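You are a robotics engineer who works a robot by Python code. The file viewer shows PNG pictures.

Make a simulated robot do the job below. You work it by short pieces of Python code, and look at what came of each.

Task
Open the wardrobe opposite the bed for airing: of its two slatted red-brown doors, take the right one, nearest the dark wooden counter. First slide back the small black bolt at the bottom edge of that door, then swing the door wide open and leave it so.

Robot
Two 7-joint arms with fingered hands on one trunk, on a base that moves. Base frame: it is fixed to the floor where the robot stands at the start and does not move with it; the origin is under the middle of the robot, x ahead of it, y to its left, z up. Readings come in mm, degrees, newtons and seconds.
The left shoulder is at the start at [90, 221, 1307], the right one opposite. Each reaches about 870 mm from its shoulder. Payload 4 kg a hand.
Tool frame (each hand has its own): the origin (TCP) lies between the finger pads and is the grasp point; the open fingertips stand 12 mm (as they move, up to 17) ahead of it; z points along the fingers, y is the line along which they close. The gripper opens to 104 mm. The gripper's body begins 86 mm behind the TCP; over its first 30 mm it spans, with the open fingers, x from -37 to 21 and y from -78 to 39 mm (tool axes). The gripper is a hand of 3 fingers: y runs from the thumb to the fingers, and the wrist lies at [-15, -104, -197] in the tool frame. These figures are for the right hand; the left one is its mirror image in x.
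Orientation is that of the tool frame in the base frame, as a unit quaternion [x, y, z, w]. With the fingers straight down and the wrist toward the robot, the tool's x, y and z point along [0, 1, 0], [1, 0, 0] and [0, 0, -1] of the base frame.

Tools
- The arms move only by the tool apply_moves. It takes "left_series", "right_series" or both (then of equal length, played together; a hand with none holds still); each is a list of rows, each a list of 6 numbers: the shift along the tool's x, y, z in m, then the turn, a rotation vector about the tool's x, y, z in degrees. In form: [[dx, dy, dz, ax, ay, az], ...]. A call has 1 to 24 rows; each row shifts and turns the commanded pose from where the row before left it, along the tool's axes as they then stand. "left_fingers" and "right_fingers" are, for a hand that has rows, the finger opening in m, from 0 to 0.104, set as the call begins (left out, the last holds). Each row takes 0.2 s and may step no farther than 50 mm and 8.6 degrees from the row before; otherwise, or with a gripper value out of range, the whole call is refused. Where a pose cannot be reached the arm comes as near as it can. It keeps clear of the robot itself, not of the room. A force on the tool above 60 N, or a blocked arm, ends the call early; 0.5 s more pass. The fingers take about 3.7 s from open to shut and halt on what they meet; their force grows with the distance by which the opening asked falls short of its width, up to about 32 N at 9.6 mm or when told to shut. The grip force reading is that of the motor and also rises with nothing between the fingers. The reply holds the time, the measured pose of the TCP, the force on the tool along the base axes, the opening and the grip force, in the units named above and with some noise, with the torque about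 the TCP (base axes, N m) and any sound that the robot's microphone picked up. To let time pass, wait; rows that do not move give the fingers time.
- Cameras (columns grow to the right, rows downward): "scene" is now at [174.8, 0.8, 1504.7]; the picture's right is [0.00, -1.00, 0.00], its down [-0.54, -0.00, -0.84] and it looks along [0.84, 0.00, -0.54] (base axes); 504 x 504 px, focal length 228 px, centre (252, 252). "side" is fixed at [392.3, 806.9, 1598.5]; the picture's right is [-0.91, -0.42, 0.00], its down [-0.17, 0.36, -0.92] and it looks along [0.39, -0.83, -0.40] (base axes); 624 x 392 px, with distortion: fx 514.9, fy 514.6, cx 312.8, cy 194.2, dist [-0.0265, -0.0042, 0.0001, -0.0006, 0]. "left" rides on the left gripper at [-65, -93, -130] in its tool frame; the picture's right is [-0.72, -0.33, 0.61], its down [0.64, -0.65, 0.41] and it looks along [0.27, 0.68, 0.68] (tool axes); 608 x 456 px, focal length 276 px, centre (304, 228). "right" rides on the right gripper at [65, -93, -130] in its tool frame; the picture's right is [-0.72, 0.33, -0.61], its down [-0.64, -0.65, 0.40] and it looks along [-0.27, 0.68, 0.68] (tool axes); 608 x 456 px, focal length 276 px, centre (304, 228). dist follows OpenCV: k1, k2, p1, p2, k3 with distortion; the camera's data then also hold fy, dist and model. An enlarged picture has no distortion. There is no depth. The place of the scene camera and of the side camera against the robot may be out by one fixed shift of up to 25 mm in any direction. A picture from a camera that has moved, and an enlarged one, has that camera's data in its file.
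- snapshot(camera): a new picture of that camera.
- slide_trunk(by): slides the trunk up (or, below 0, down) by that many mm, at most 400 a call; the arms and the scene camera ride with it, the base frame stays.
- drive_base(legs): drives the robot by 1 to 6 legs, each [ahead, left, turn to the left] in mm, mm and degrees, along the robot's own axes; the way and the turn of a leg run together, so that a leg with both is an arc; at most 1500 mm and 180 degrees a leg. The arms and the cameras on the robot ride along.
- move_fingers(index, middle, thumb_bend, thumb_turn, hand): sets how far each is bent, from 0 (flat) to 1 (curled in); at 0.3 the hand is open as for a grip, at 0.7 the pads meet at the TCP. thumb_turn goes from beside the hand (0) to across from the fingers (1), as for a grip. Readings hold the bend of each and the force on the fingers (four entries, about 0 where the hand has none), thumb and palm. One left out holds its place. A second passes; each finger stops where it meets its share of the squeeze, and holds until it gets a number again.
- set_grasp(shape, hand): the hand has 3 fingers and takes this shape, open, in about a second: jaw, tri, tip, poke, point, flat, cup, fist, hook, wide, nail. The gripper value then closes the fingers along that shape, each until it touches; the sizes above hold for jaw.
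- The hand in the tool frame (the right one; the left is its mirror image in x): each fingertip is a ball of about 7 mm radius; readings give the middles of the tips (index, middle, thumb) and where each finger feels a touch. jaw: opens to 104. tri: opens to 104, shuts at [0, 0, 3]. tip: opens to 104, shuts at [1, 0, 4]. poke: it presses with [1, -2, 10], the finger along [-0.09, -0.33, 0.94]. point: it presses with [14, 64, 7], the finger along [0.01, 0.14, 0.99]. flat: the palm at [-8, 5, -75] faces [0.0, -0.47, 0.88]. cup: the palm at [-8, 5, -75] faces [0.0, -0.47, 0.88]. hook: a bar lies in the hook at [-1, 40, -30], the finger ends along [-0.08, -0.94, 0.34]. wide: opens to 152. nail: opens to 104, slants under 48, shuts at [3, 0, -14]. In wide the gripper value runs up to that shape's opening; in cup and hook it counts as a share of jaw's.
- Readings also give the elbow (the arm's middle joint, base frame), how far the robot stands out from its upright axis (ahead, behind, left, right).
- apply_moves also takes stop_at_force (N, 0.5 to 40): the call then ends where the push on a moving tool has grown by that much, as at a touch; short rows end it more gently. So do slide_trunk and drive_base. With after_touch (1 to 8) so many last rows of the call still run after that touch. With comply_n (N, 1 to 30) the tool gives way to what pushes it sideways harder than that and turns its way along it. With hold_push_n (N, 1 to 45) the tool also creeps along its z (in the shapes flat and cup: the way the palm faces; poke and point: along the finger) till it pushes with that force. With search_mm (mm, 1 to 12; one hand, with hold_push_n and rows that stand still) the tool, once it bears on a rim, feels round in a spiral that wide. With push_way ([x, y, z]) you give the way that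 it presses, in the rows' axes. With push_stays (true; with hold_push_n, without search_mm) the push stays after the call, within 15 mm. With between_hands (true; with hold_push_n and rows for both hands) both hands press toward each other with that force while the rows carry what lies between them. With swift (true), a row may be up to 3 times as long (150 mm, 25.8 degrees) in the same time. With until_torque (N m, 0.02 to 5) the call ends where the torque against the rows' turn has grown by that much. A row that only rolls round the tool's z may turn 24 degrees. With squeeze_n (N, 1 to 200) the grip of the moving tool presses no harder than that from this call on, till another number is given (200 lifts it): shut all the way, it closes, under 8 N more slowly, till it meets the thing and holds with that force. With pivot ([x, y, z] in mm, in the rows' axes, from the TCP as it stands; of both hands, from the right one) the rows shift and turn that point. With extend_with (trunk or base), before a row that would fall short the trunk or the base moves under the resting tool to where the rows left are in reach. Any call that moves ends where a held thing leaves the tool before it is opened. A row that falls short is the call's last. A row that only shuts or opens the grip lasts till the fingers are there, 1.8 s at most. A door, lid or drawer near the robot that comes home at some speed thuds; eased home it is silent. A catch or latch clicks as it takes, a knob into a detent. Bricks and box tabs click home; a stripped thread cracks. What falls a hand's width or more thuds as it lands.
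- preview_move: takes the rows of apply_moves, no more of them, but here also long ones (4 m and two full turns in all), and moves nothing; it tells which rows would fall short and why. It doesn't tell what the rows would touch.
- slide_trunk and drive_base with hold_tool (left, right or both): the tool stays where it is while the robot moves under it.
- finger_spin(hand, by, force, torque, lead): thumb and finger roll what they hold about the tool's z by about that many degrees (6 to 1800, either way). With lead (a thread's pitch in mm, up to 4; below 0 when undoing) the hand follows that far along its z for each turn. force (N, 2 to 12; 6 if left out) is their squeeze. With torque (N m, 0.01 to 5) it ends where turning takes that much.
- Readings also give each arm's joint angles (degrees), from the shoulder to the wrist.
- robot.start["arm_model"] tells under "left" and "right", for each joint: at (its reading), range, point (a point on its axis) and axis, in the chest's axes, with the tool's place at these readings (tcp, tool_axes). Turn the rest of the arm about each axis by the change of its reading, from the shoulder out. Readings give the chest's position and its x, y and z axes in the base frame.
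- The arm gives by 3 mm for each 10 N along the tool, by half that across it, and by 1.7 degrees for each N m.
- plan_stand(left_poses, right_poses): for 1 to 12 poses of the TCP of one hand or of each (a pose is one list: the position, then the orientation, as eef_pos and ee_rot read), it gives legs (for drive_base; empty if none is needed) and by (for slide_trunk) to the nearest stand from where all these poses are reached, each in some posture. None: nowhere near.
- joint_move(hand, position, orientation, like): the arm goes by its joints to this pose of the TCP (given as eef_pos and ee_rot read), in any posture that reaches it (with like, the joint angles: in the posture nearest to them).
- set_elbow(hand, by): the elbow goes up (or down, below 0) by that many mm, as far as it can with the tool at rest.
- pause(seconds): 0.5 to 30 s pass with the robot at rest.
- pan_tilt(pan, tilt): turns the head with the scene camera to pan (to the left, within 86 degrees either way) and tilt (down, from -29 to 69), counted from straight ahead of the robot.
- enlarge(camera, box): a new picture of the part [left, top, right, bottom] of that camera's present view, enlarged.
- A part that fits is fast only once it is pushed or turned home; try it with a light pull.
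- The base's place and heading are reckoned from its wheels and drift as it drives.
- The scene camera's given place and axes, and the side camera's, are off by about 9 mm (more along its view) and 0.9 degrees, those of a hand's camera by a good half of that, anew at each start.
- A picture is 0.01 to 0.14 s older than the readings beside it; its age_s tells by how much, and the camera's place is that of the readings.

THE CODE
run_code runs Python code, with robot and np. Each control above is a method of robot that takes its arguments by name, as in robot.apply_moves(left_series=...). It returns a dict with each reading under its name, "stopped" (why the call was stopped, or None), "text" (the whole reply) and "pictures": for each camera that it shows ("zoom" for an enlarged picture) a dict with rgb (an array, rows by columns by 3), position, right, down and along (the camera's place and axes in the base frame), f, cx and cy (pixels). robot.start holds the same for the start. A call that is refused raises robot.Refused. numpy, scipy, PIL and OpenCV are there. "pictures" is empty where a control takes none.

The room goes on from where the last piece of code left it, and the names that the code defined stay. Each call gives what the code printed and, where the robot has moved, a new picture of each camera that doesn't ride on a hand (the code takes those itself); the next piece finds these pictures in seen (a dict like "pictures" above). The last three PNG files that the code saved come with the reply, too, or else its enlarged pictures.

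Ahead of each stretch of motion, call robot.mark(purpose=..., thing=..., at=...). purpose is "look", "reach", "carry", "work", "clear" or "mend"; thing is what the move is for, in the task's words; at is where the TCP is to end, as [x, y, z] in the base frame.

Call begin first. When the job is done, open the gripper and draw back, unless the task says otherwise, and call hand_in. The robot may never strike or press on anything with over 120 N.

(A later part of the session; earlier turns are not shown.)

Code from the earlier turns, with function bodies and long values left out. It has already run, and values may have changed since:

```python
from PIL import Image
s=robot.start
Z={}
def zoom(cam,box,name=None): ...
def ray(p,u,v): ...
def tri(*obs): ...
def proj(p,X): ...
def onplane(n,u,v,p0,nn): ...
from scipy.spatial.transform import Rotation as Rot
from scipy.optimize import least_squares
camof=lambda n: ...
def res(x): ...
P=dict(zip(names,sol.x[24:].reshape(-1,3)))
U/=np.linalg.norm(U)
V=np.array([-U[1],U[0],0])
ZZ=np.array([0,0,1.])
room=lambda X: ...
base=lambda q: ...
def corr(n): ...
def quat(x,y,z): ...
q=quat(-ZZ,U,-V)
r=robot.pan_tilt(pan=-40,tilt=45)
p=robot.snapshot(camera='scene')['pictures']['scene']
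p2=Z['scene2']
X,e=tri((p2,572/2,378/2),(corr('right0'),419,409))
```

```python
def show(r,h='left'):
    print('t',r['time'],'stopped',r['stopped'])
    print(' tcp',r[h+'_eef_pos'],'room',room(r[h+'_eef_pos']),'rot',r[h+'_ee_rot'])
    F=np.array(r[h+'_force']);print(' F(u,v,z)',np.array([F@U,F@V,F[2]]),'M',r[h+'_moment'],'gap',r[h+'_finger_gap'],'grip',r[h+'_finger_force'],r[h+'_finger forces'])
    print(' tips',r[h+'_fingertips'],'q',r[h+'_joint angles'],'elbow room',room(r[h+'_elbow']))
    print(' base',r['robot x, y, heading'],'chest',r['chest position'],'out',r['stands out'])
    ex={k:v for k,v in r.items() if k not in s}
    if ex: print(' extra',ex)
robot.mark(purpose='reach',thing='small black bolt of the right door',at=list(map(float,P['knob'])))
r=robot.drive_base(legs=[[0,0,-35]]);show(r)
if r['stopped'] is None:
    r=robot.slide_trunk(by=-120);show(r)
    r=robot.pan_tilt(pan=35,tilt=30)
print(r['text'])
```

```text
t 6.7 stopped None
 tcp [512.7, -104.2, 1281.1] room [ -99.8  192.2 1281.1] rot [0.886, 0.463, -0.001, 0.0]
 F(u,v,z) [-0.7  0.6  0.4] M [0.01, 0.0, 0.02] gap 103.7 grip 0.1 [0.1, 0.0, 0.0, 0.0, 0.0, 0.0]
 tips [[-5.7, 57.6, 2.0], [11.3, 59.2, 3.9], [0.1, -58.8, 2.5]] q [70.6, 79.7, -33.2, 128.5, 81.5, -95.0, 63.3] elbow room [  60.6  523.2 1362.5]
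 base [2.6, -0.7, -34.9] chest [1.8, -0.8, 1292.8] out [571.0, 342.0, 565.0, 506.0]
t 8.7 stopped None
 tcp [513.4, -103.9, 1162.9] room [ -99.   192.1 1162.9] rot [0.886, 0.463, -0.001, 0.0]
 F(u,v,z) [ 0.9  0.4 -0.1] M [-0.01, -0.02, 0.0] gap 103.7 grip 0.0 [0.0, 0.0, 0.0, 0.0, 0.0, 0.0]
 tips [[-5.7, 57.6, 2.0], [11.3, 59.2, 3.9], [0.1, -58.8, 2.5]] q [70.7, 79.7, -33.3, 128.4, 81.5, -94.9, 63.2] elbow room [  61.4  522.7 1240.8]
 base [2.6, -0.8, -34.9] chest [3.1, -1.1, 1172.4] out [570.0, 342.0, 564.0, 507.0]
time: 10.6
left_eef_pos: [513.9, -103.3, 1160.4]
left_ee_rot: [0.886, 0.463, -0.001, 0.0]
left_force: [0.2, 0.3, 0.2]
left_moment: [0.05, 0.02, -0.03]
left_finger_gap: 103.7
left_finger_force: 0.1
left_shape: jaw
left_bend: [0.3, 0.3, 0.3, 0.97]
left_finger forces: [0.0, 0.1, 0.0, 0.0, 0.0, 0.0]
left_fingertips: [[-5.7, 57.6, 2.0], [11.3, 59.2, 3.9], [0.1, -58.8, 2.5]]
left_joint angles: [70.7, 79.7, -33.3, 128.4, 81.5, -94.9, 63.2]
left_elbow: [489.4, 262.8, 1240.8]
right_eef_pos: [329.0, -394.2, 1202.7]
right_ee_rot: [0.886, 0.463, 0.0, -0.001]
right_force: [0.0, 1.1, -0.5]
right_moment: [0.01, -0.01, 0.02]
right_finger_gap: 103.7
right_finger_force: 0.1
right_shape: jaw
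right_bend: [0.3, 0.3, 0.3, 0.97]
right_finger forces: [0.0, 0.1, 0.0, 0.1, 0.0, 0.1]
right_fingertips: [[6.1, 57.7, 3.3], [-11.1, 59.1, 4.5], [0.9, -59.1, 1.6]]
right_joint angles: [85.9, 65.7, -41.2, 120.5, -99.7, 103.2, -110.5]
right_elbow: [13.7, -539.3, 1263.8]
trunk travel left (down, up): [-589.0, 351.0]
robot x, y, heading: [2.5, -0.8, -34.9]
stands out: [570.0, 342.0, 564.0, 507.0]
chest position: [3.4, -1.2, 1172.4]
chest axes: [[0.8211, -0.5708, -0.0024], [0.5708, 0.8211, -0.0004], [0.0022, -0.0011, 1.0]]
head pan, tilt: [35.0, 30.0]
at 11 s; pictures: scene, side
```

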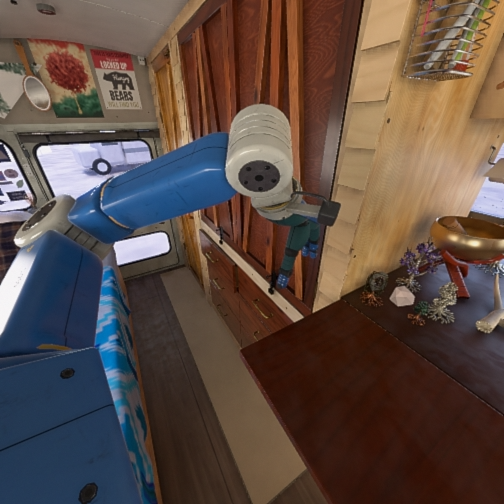

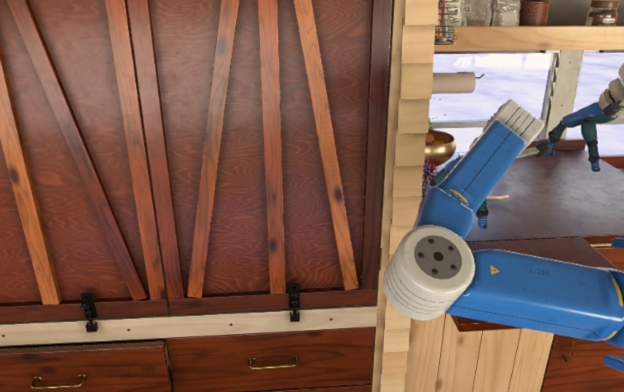

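```python
from scipy.spatial.transform import Slerp
last=r
M=np.array([U,V,ZZ]).T   # room -> base axes
def Rz(a): return Rot.from_euler('z',a,degrees=True).as_matrix()
def ori(yaw,pitch=0,roll=0):
    # yaw 0: tool z into the shut door (-V), y along +U; pitch down about tool y
    R0=np.array([[0,0,-1.],[1,0,0],[0,-1,0]]).T
    return M@Rz(yaw)@R0@Rot.from_euler('y',pitch,degrees=True).as_matrix()@Rot.from_euler('z',roll,degrees=True).as_matrix()
def pose(r,h='left'): return np.array(r[h+'_eef_pos']),Rot.from_quat(r[h+'_ee_rot']).as_matrix()
def rows_from(p0,R0,path):
    out=[]
    for p,R in path:
        out.append([float(a) for a in np.r_[R0.T@(p-p0)/1000,np.degrees(Rot.from_matrix(R0.T@R).as_rotvec())]]);p0,R0=p,R
    return out
am=s['arm_model']['left']
def fk(q,r):
    Rc=np.array(r['chest axes']).T;pc=np.array(r['chest position'])
    R=np.eye(3);t=np.zeros(3);pts=[]
    for i in range(7):
        p=np.array(am['point'][i]);a=np.array(am['axis'][i])
        pts.append(R@p+t)
        Ri=Rot.from_rotvec(a*np.radians(q[i]-am['at'][i])).as_matrix()
        t=R@(p-Ri@p)+t;R=R@Ri
    return Rc@(R@np.array(am['tcp'])+t)+pc,Rc@R@np.array(am['tool_axes']).T,[Rc@p+pc for p in pts]
lo,hi=np.array(am['range']).T
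def ik(p,R,q0,r):
    def f(q):
        a,b,_=fk(q,r);return np.r_[a-p,200*Rot.from_matrix(b@R.T).as_rotvec(),0.03*(q-q0)]
    so=least_squares(f,np.clip(q0,lo+.1,hi-.1),bounds=(lo,hi));return so.x,np.linalg.norm(so.fun[:6])
def dbox(X,l,h): return np.linalg.norm(np.maximum(0,np.maximum(np.array(l)-X,X-np.array(h))))
def sim(path,r):
    q=np.array(r['left_joint angles'])
    for p,R in path:
        q,e=ik(p,R,q,r);_,_,pt=fk(q,r);el,wr=room(pt[3]),room(pt[5]);cam=room(p+R@[-65,-93,-130])
        dl=min(dbox(el+(wr-el)*t,[-495,0,968],[-89,301,992]) for t in np.linspace(0,1,12))
        print(room(p).round(),'q',q.round(),'e%.0f'%e,'el',el.round(),'wr',wr.round(),'cam',cam.round(),'leaf %.0f'%dl)
p0,R0=pose(last);a,b,_=fk(last['left_joint angles'],last);print(a-p0,np.degrees(Rot.from_matrix(b@R0.T).magnitude()))
Z['scene3']=seen['scene']
zoom('scene',[230,240,314,324],'s_bolt3');print(proj(corr('s_bolt3'),P['knob']),proj(corr('s_bolt3'),P['screwR']))
Rg=ori(-5,8)
K=P['knob'].copy()
pre=K-Rg[:,2]*55-Rg[:,0]*2
n=18;sl=Slerp([0,1],Rot.from_matrix([R0,Rg]))
c1=base([40,190,1130]);c2=pre-Rg[:,2]*70+ZZ*30
path=[]
for i in range(1,n+1):
    t=i/n;t=0.5*t+0.5*(3*t*t-2*t**3)
    p=(1-t)**3*p0+3*t*(1-t)**2*c1+3*t*t*(1-t)*c2+t**3*pre
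    path.append((p,sl(t).as_matrix()))
sim(path,last)
rows=rows_from(p0,R0,path);A=np.array(rows);print(np.linalg.norm(A[:,:3],axis=1).max(),np.linalg.norm(A[:,3:],axis=1).max())
print(robot.preview_move(left_series=rows)['text'])
```

```text
[-3.2  0.7  3. ] 0.12183318246139724
[240.5 221.2] [354.9 408.9]
[ -85.  192. 1157.] q [ 67.  83. -32. 128.  81. -90.  63.] e0 el [  62.  543. 1236.] wr [-113.  300. 1351.] cam [-181.  250. 1288.] leaf 330
[ -68.  191. 1151.] q [ 62.  87. -30. 128.  80. -84.  63.] e0 el [  62.  569. 1236.] wr [ -93.  308. 1341.] cam [-162.  253. 1282.] leaf 331
[ -47.  190. 1143.] q [ 55.  92. -28. 128.  80. -76.  64.] e0 el [  58.  598. 1240.] wr [ -70.  316. 1326.] cam [-138.  256. 1274.] leaf 328
[ -23.  188. 1131.] q [ 49.  98. -27. 128.  79. -65.  66.] e0 el [  50.  627. 1250.] wr [ -45.  325. 1307.] cam [-112.  258. 1262.] leaf 319
[   2.  186. 1117.] q [ 42. 103. -29. 126.  78. -53.  69.] e0 el [  40.  650. 1264.] wr [ -17.  334. 1283.] cam [ -83.  261. 1246.] leaf 301
[  30.  182. 1099.] q [ 37. 107. -32. 124.  75. -42.  73.] e0 el [  33.  662. 1273.] wr [  10.  342. 1254.] cam [ -53.  263. 1227.] leaf 283
[  58.  178. 1078.] q [ 33. 108. -35. 122.  69. -32.  80.] e0 el [  32.  666. 1272.] wr [  37.  348. 1222.] cam [ -23.  264. 1204.] leaf 266
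[  85.  172. 1056.] q [ 28. 106. -36. 118.  60. -24.  90.] e0 el [  36.  664. 1260.] wr [  63.  353. 1186.] cam [   7.  264. 1179.] leaf 251
[ 112.  166. 1032.] q [ 20. 101. -32. 113.  48. -19. 102.] e0 el [  43.  662. 1233.] wr [  85.  355. 1148.] cam [  35.  263. 1152.] leaf 240
[ 136.  158. 1008.] q [ 13.  93. -26. 108.  39. -18. 108.] e0 el [  48.  662. 1188.] wr [ 105.  355. 1109.] cam [  60.  261. 1124.] leaf 233
[158. 150. 986.] q [  9.  84. -21. 103.  33. -16. 110.] e0 el [  47.  659. 1137.] wr [ 120.  353. 1072.] cam [  82.  258. 1097.] leaf 230
[176. 141. 964.] q [  8.  75. -18.  97.  29. -15. 110.] e0 el [  40.  651. 1090.] wr [ 131.  348. 1036.] cam [ 100.  253. 1071.] leaf 229
[190. 131. 946.] q [  8.  67. -16.  92.  26. -13. 111.] e0 el [  28.  639. 1048.] wr [ 138.  341. 1004.] cam [ 114.  248. 1048.] leaf 228
[201. 122. 930.] q [  9.  60. -13.  87.  22. -12. 110.] e0 el [  13.  625. 1013.] wr [141. 332. 976.] cam [ 124.  241. 1027.] leaf 223
[208. 112. 917.] q [ 10.  53. -10.  84.  20. -10. 110.] e0 el [ -3. 609. 984.] wr [140. 322. 953.] cam [ 130.  235. 1010.] leaf 215
[212. 103. 908.] q [ 10.  47.  -7.  80.  17.  -9. 110.] e0 el [-19. 592. 961.] wr [137. 312. 934.] cam [132. 228. 997.] leaf 205
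[213.  95. 901.] q [ 11.  42.  -4.  78.  15.  -8. 109.] e0 el [-34. 577. 944.] wr [132. 303. 920.] cam [132. 222. 986.] leaf 194
[213.  89. 897.] q [ 12.  38.  -1.  76.  14.  -7. 109.] e0 el [-46. 565. 932.] wr [127. 294. 909.] cam [131. 216. 979.] leaf 185
0.036077550805116064 6.792253661901454
every row is in reach
left fingertips at the last pose, as now bent (base frame): [[888.0, -19.0, 906.0], [888.0, -17.0, 889.0], [781.0, -66.0, 900.0]]
at 11 s; pictures: scene, side, 024_zoom.png
```

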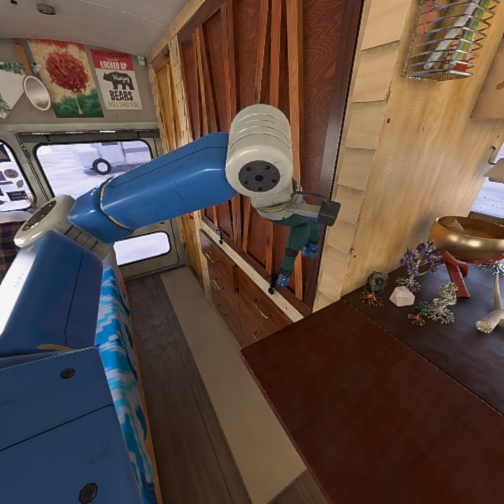

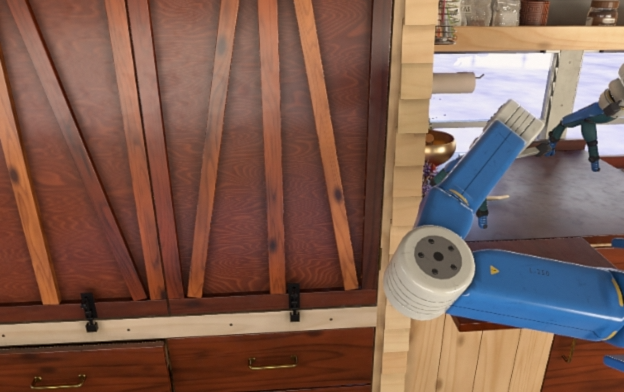

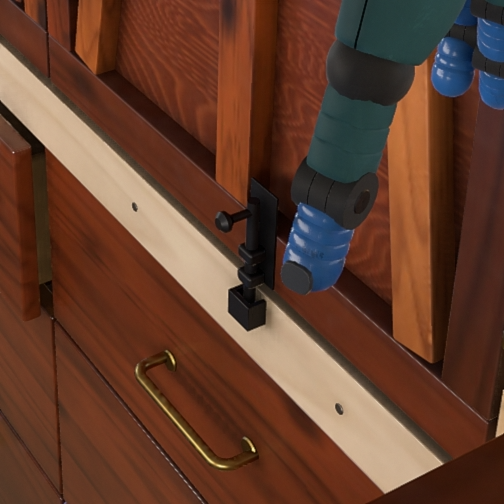

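```python
sh=np.array([1.,9.,0])
pre=pre+sh;c2=c2+sh
path=[]
for i in range(1,n+1):
    t=i/n;t=0.5*t+0.5*(3*t*t-2*t**3)
    p=(1-t)**3*p0+3*t*(1-t)**2*c1+3*t*t*(1-t)*c2+t**3*pre
    path.append((p,sl(t).as_matrix()))
robot.mark(purpose='reach',thing='small black bolt of the right door',at=list(map(float,pre)))
last=robot.apply_moves(left_series=rows_from(p0,R0,path),left_fingers=0.04);show(last)
cmd=path[-1]
def snap(c,name,k=2):
    p=robot.snapshot(camera=c)['pictures'][c];Z[name]=p
    h,w=p['rgb'].shape[:2];Image.fromarray(p['rgb']).resize((w*k,h*k),Image.LANCZOS).save(name+'.png');return p
p=snap('left','left1');print(proj(p,K+sh))
```

```text
t 15.4 stopped None
 tcp [834.6, -29.4, 899.2] room [217.   98.  899.2] rot [0.409, 0.634, -0.354, 0.553]
 F(u,v,z) [ 0.  -0.8 -0.3] M [-0.02, -0.04, -0.01] gap 39.7 grip 0.0 [0.0, 0.0, 0.0, 0.0, 0.0, 0.0]
 tips [[-6.1, 26.4, 3.9], [11.6, 26.8, 4.5], [0.0, -27.8, 2.8]] q [10.9, 39.4, -1.4, 77.7, 13.1, -6.8, 111.3] elbow room [-45.2 579.2 938.5]
 base [2.6, -0.8, -34.9] chest [3.5, -0.8, 1172.4] out [731.0, 342.0, 534.0, 507.0]
 extra {"left joints allow a turn about the tool's z of": [70.0, -130.0]}
[347.5 302.8]
at 15 s; pictures: scene, side, left1.png
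```

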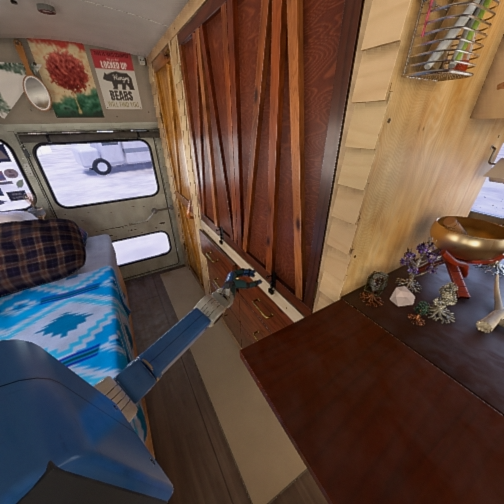

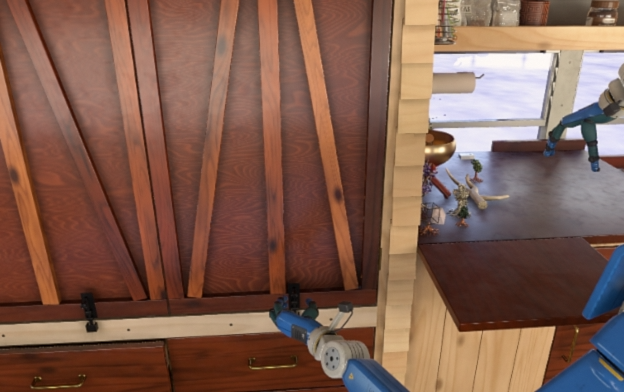

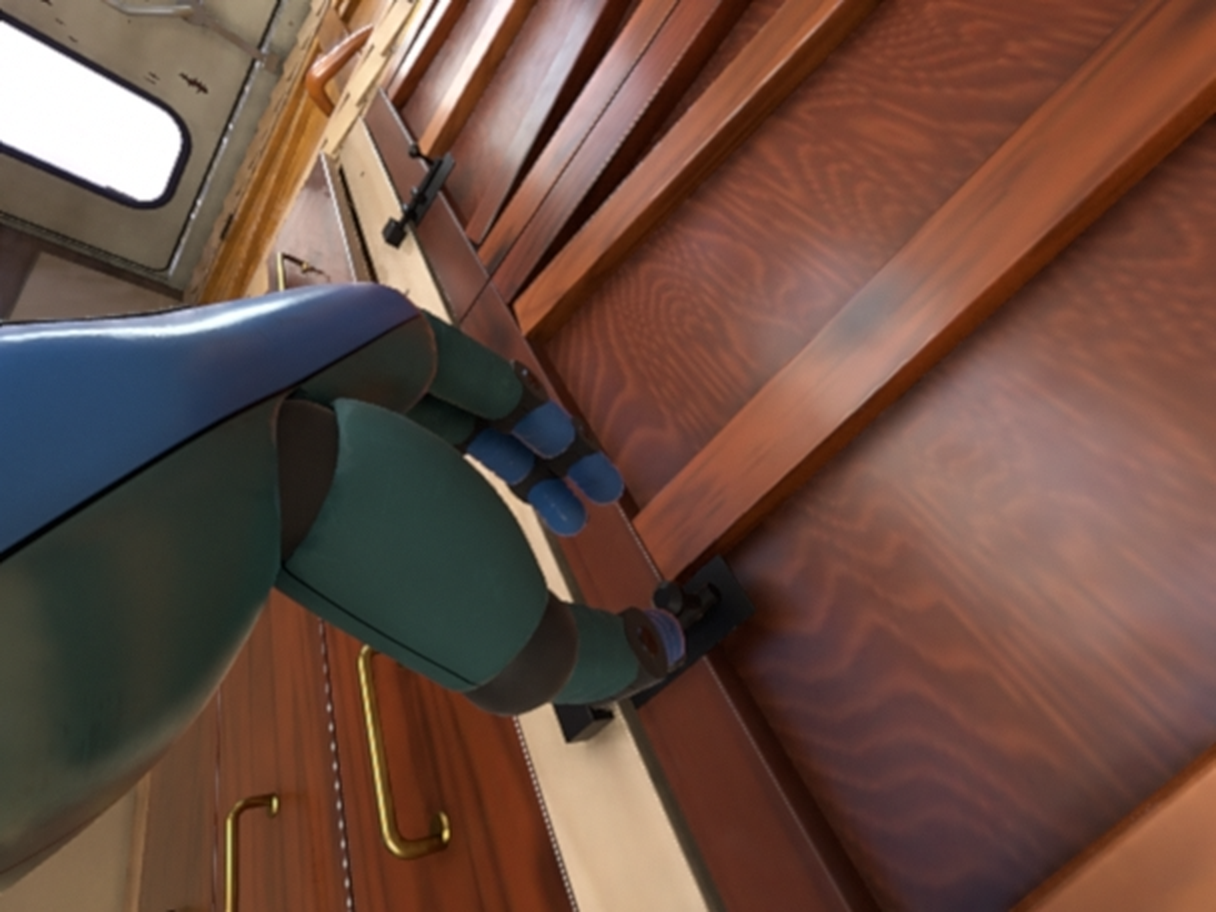

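```python
def zs(cam,box,name,g=0.6,k=1.5):
    p=zoom(cam,box,name);im=(255*(p['rgb']/255.)**g).astype(np.uint8);h,w=im.shape[:2]
    Image.fromarray(im).resize((int(w*k),int(h*k)),Image.LANCZOS).save(name+'.png');return p
zs('left',[230,210,450,375],'l_b2',k=2)
zs('scene',[215,240,299,324],'s_b2',k=2)
zs('side',[242,268,346,333],'d_b2',k=2)
pt,Rt=pose(last)
for nm in('l_b2','s_b2','d_b2'):
    print(nm,[proj(Z[nm],pt+Rt@t)*2 for t in np.array(last['left_fingertips'])])
```

```text
l_b2 [array([407.4, 203.9]), array([308.8, 290.6]), array([534.8, 620.1])]
s_b2 [array([432.5, 379.4]), array([426.7, 426.5]), array([501.9, 494.7])]
d_b2 [array([462.7, 482.6]), array([462. , 565.9]), array([751.8, 517.4])]
at 15 s; pictures: l_b2.png, s_b2.png, d_b2.png
```

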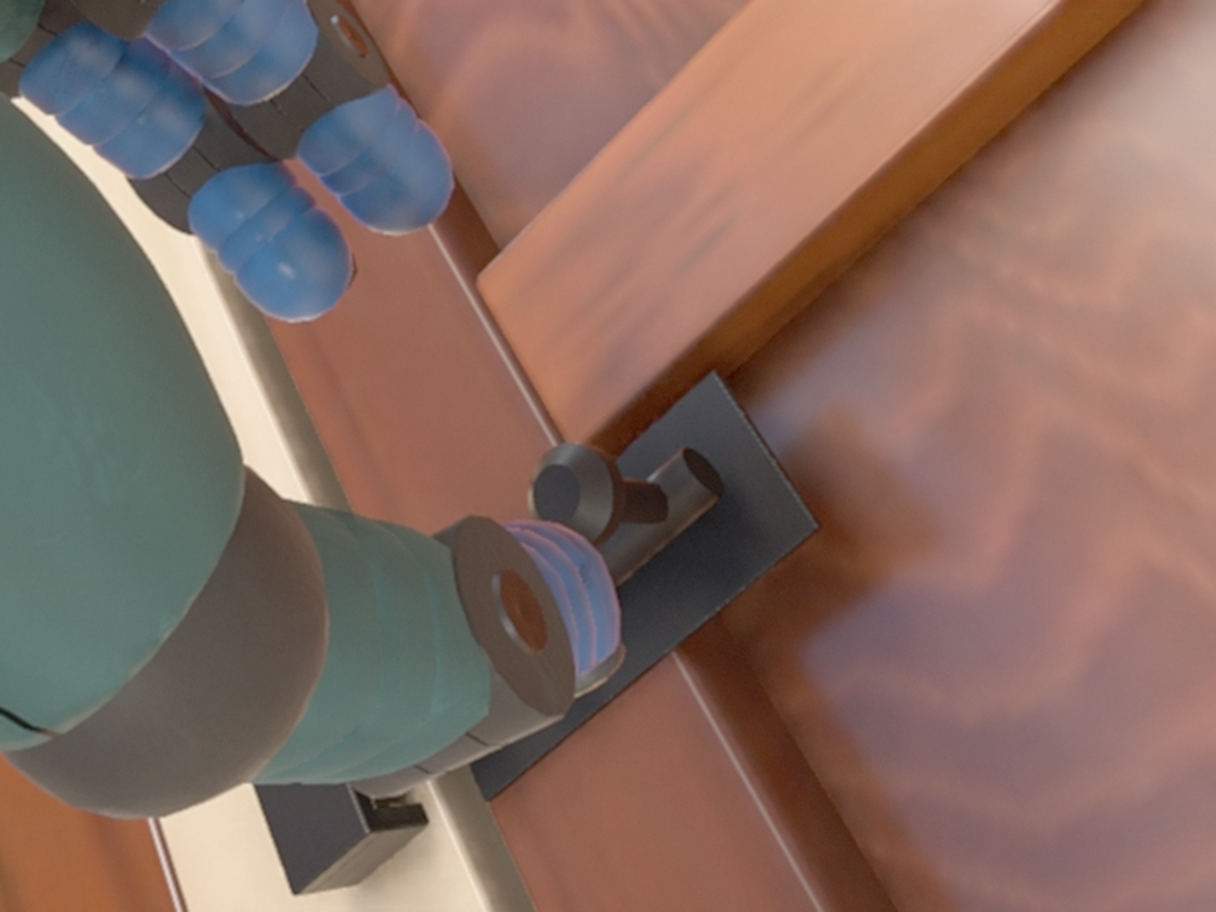

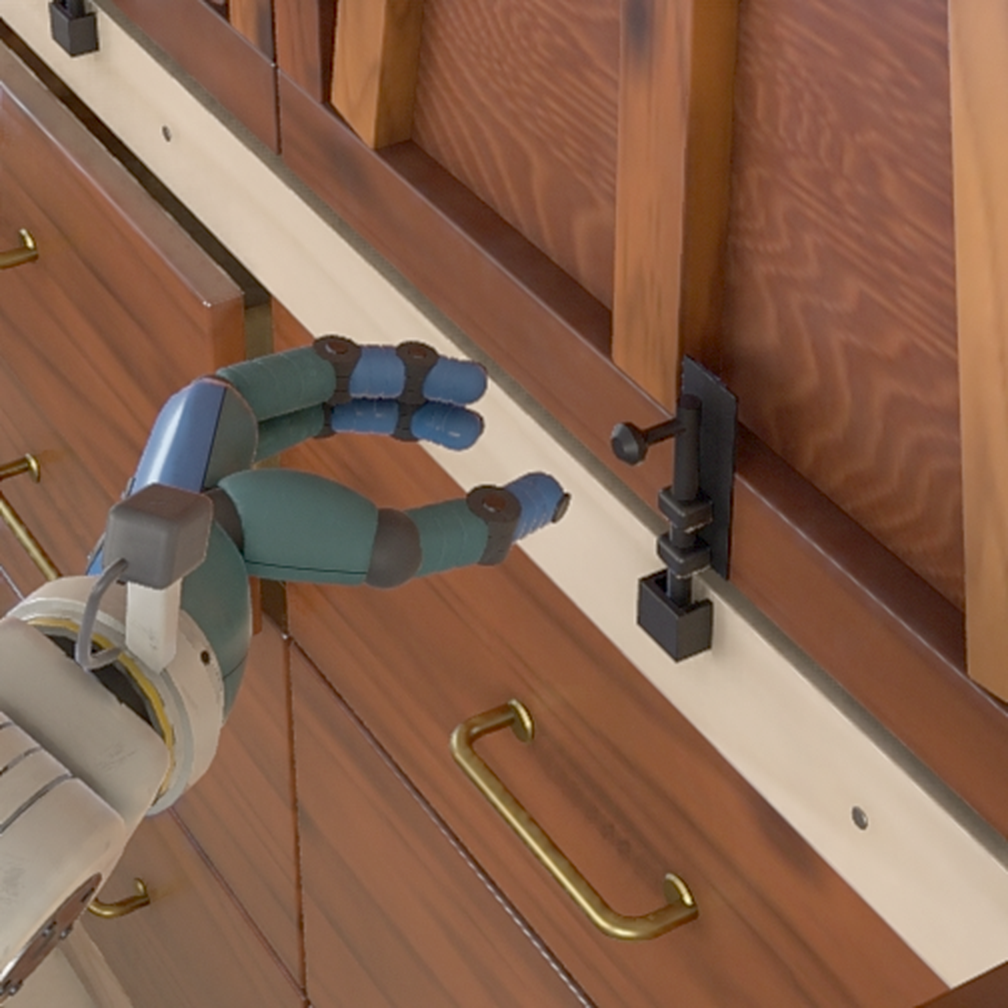

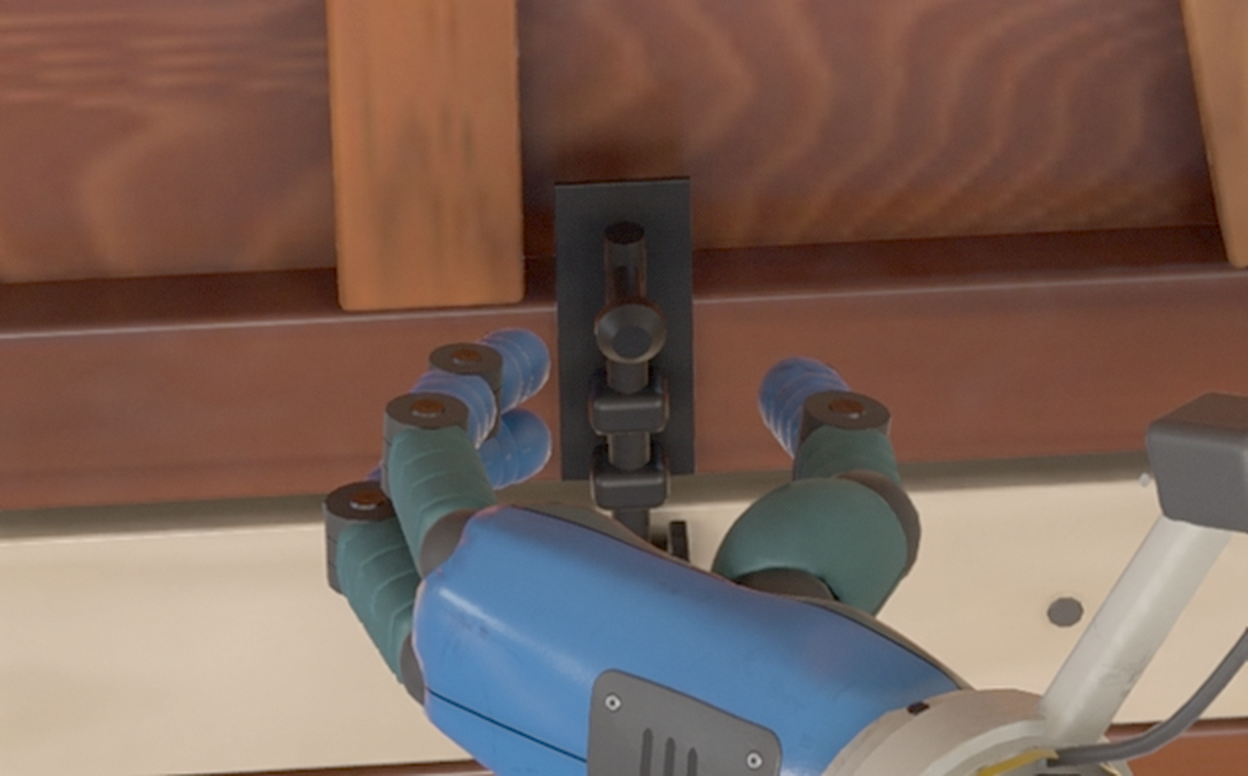

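```python
tips=[pt+Rt@t for t in np.array(last['left_fingertips'])]
def cal(nm,uvs,tips,k=2):
    p=dict(Z[nm]);ds=[]
    for uv,T in zip(uvs,tips):
        if uv is None: continue
        o,d=ray(p,uv[0]/k,uv[1]/k);ds.append(T-(o+d*((T-o)@d)))
    print(nm,np.array(ds).round(1).tolist());p['position']=p['position']+np.mean(ds,0);return p
cl=cal('l_b2',[(396,178),(298,267),None],tips)
cs=cal('s_b2',[(464,381),(460,428),(538,498)],tips)
cd=cal('d_b2',[(514,366),(515,445),(801,399)],tips)
def t3(a,b,c):
    o=[(cam,uv[0]/2,uv[1]/2) for cam,uv in zip((cl,cs,cd),(a,b,c)) if uv];return tri(*o)
Q={}
for nm,a in dict(knob=[(578,494),(630,442),(630,331)],knobface=[(555,491),(622,444),(630,341)],rodtop=[(704,473),(689,402),(624,233)],TL=[(715,371),(685,355),(555,184)],TR=[(817,526),(735,396),(689,179)],BR=[(487,800),(727,580),(694,473)],slat=[(478,282),(612,360),(341,308)],keeperTR=[(370,832),(677,627),None],keeperBR=[(295,895),(676,660),None],guide=[None,(684,512),(662,402)],screw=[None,(860,817),(1065,611)]).items():
    Q[nm],e=t3(*a);print(nm,room(Q[nm]),np.round(e,1),'tool',Rt.T@(Q[nm]-pt))
print(cmd[0]-pt)
```

```text
l_b2 [[-1.6, -2.8, -1.3], [-1.6, -2.6, -1.1]]
s_b2 [[0.3, 9.8, 0.4], [0.3, 10.4, 0.4], [0.8, 10.6, 0.5]]
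d_b2 [[3.1, 15.5, -17.3], [3.1, 16.3, -17.8], [3.0, 15.4, -17.7]]
knob [219.   44.9 879.7] [0.7 0.5 0.7] tool [12.   6.7 54.9]
knobface [219.6  47.8 879.2] [0.5 0.9 0.4] tool [13.  7. 52.]
rodtop [218.9  23.1 887.8] [0.9 0.4 0.6] tool [ 1.   8.5 75.3]
TL [232.5  16.1 895.4] [0.4 0.1 0.4] tool [-7.3 22.8 79.9]
TR [205.3  15.4 895.2] [1.1 0.7 1. ] tool [-7.6 -4.3 83. ]
BR [205.1  14.1 821.8] [1.3 0.8 0.5] tool [65.  -4.6 94.5]
slat [276.4  14.8 866.6] [0.3 0.1 0.2] tool [21.8 66.5 81.4]
keeperTR [205.2  33.1 811.4] [0.4 0.4] tool [77.9 -6.2 77.2]
keeperBR [205.5  33.2 794.7] [1.7 1.7] tool [94.4 -6.  79.4]
guide [212.6  27.7 850.1] [0.4 0.4] tool [38.9  1.7 76.5]
screw [128.4  14.8 783.4] [0.1 0.1] tool [101.8 -81.2 105.8]
[ 2.4 -0.8 -2.3]
at 15 s; pictures: none, as the robot has not moved
```

```python
d=np.array([9.7,7.2,57.0])
fl=np.array([0,.35,.68,.9,1,1,1]);fz=np.array([0,.2,.45,.68,.85,.95,1])
rows=[[float(d[0]*(fl[i+1]-fl[i])/1e3),float(d[1]*(fl[i+1]-fl[i])/1e3),float(d[2]*(fz[i+1]-fz[i])/1e3),0,0,0] for i in range(6)]
robot.mark(purpose='reach',thing='small black bolt of the right door',at=list(map(float,pt+Rt@d)))
last=robot.apply_moves(left_series=rows,left_fingers=0.03);show(last)
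zs('left',[230,210,450,375],'l_b3',k=2)
zs('scene',[215,240,299,324],'s_b3',k=2)
zs('side',[242,268,346,333],'d_b3',k=2)
```

```text
t 16.9 stopped None
 tcp [864.1, -79.1, 882.4] room [218.   40.2 882.4] rot [0.41, 0.634, -0.354, 0.552]
 F(u,v,z) [ 0.4  0.1 -0.5] M [-0.01, -0.03, -0.03] gap 30.1 grip 0.1 [0.0, 0.1, 0.1, 0.0, 0.1, 0.1]
 tips [[-6.3, 22.4, 3.8], [10.8, 22.1, 4.4], [-0.8, -23.1, 2.4]] q [20.7, 34.1, -3.5, 64.7, 11.2, -3.3, 108.2] elbow room [-46.2 512.1 941.7]
 base [2.5, -0.8, -34.9] chest [2.1, -1.8, 1173.4] out [780.0, 342.0, 511.0, 507.0]
 extra {"left joints allow a turn about the tool's z of": [50.0, -110.0]}
at 17 s; pictures: scene, side, l_b3.png, s_b3.png, d_b3.png
```

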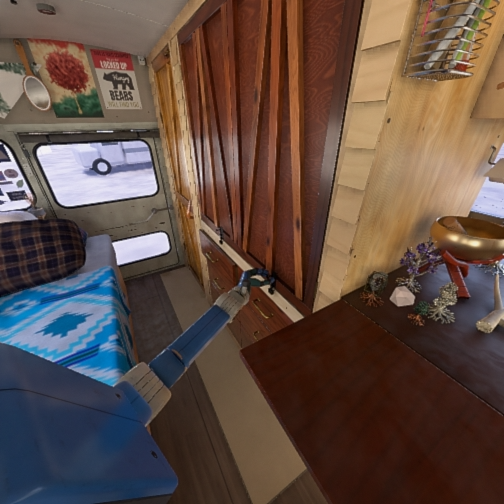

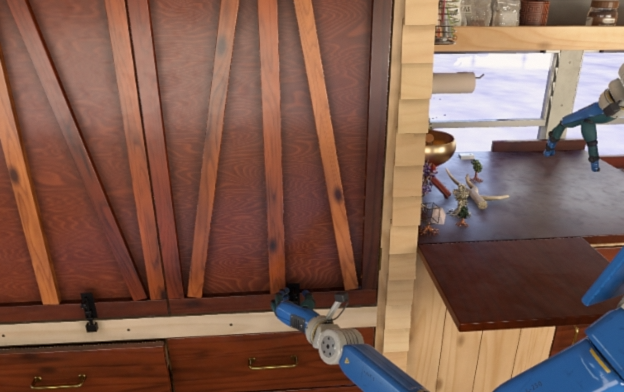

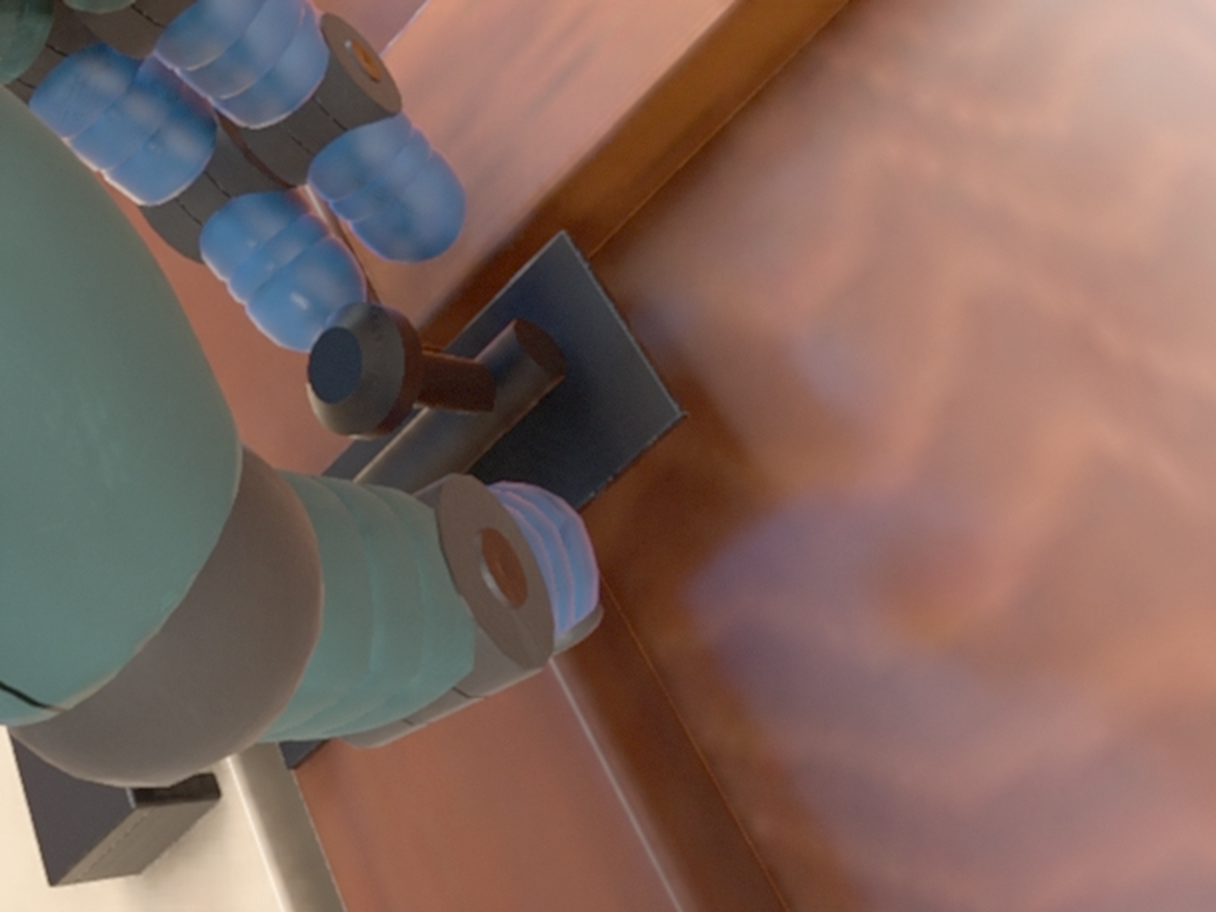

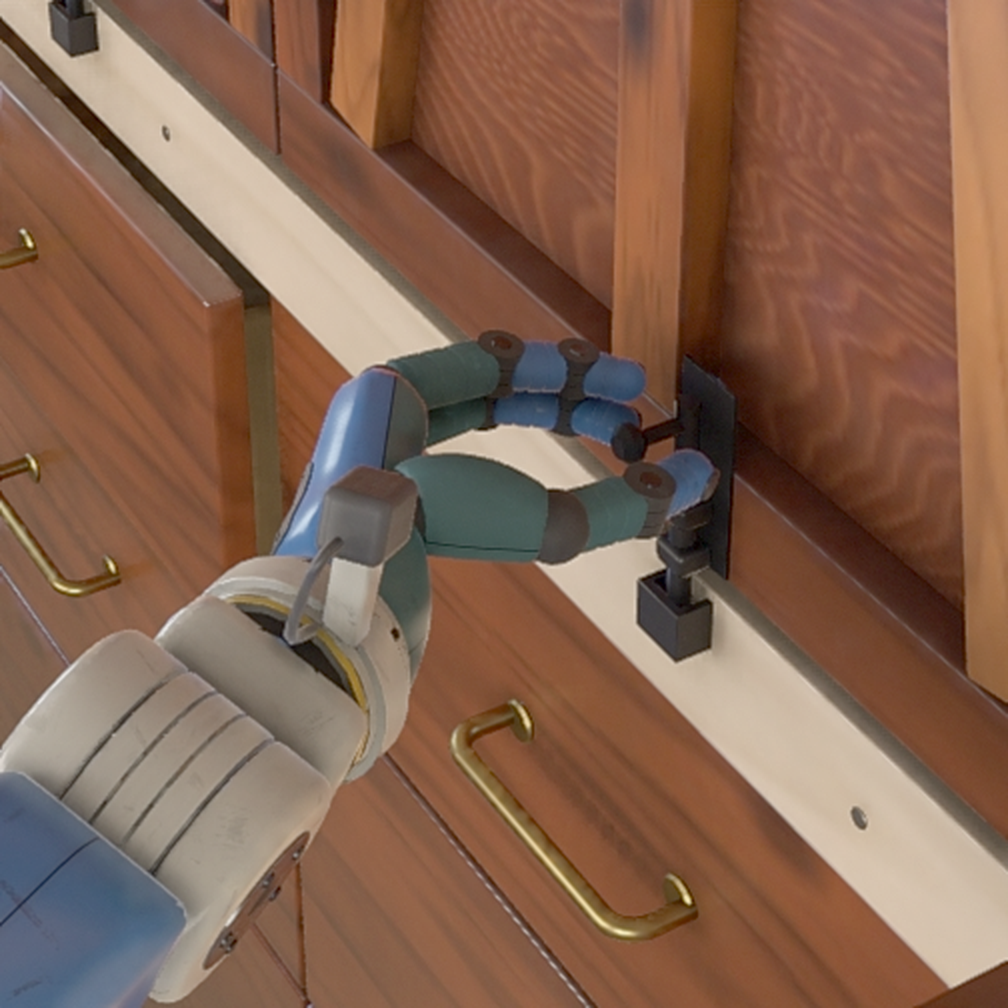

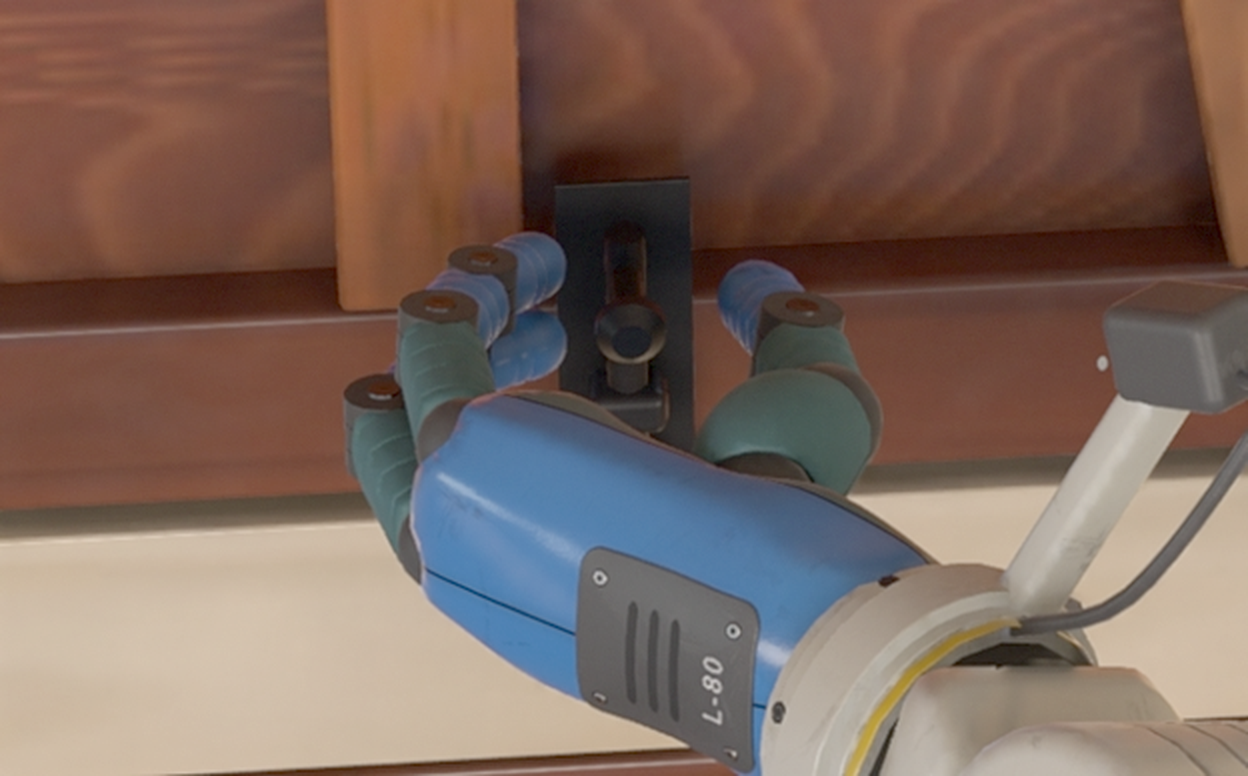

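```python
pt,Rt=pose(last);tips=[pt+Rt@t for t in np.array(last['left_fingertips'])]
cl=cal('l_b3',[(408,205),(310,295),None],tips)
cs=cal('s_b3',[(622,380),(618,426),(687,475)],tips)
cd=cal('d_b3',[(531,267),(532,345),(757,301)],tips)
X,e=t3((365,371),(630,442),(630,331));kt=Rt.T@(X-pt);print(kt,e)
dd=np.clip(kt-[2.2,-0.3,-2.3],-2.5,2.5);print(dd)
robot.mark(purpose='reach',thing='small black bolt of the right door',at=list(map(float,pt+Rt@dd)))
last=robot.apply_moves(left_series=[[*map(float,dd/1e3),0,0,0]]+[[0]*6]*4,left_fingers=0.0,squeeze_n=16);show(last);print(last['text'])
zs('left',[230,210,450,375],'l_b4',k=2)
zs('scene',[215,240,299,324],'s_b4',k=2)
```

```text
l_b3 [[-1.9, -4.5, -0.4], [-1.8, -4.7, 0.0]]
s_b3 [[1.3, 9.2, 0.8], [1.5, 9.9, 1.0], [1.7, 10.2, 0.8]]
d_b3 [[4.8, 15.9, -17.2], [4.5, 15.9, -16.9], [4.4, 15.1, -16.9]]
[ 3.7  2.2 -2.7] [0.49336965753960327, 0.5840401251899958, 0.16337970573012106]
[ 1.5  2.5 -0.4]
t 18.4 stopped None
 tcp [865.6, -77.5, 880.5] room [220.1  40.8 880.5] rot [0.41, 0.634, -0.354, 0.552]
 F(u,v,z) [-1.5 -1.4 -0.1] M [0.01, -0.02, -0.02] gap 4.6 grip 13.8 [2.7, 1.9, 0.1, 0.0, 3.8, 0.0]
 tips [[-5.2, 7.5, 4.2], [10.6, 6.7, 4.3], [-1.4, -12.2, 3.6]] q [21.0, 34.5, -4.0, 63.9, 11.6, -2.7, 108.3] elbow room [-46.8 511.8 940.4]
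 base [2.5, -0.8, -34.9] chest [2.4, -1.8, 1173.4] out [773.0, 342.0, 513.0, 507.0]
 extra {'left_mean force': [-0.24, -0.33, 0.16], 'left_touch': [[-2.6, 4.2, 0.4], [7.3, 2.8, -0.3], [0.2, -8.3, 0.9]], 'right_mean force': [0.17, 0.22, 0.02], "left joints allow a turn about the tool's z of": [50.0, -110.0]}
time: 18.4
left_eef_pos: [865.6, -77.5, 880.5]
left_ee_rot: [0.41, 0.634, -0.354, 0.552]
left_force: [-0.6, -2.0, -0.1]
left_mean force: [-0.24, -0.33, 0.16]
left_moment: [0.01, -0.02, -0.02]
left_finger_gap: 4.6
left_finger_force: 13.8
left_shape: jaw
left_bend: [0.7, 0.7, 0.66, 1.0]
left_finger forces: [2.7, 1.9, 0.1, 0.0, 3.8, 0.0]
left_fingertips: [[-5.2, 7.5, 4.2], [10.6, 6.7, 4.3], [-1.4, -12.2, 3.6]]
left_touch: [[-2.6, 4.2, 0.4], [7.3, 2.8, -0.3], [0.2, -8.3, 0.9]]
left_joint angles: [21.0, 34.5, -4.0, 63.9, 11.6, -2.7, 108.3]
left_elbow: [400.7, 199.8, 940.4]
right_eef_pos: [329.4, -394.5, 1202.4]
right_ee_rot: [0.886, 0.463, -0.001, -0.001]
right_force: [-0.1, 0.4, -0.3]
right_mean force: [0.17, 0.22, 0.02]
right_moment: [0.0, 0.0, -0.01]
right_finger_gap: 103.7
right_finger_force: 0.1
right_shape: jaw
right_bend: [0.3, 0.3, 0.3, 0.97]
right_finger forces: [0.0, 0.1, 0.0, 0.1, 0.0, 0.0]
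right_fingertips: [[6.1, 57.7, 3.3], [-11.1, 59.1, 4.5], [0.9, -59.1, 1.6]]
right_joint angles: [85.9, 65.7, -41.2, 120.6, -99.7, 103.2, -110.5]
right_elbow: [13.7, -539.3, 1263.8]
left joints allow a turn about the tool's z of: [50.0, -110.0]
trunk travel left (down, up): [-589.0, 351.0]
robot x, y, heading: [2.5, -0.8, -34.9]
stands out: [773.0, 342.0, 513.0, 507.0]
chest position: [2.4, -1.8, 1173.4]
chest axes: [[0.8211, -0.5708, -0.0028], [0.5708, 0.8211, -0.0006], [0.0027, -0.0011, 1.0]]
head pan, tilt: [35.0, 30.0]
at 18 s; pictures: scene, side, l_b4.png, s_b4.png
```

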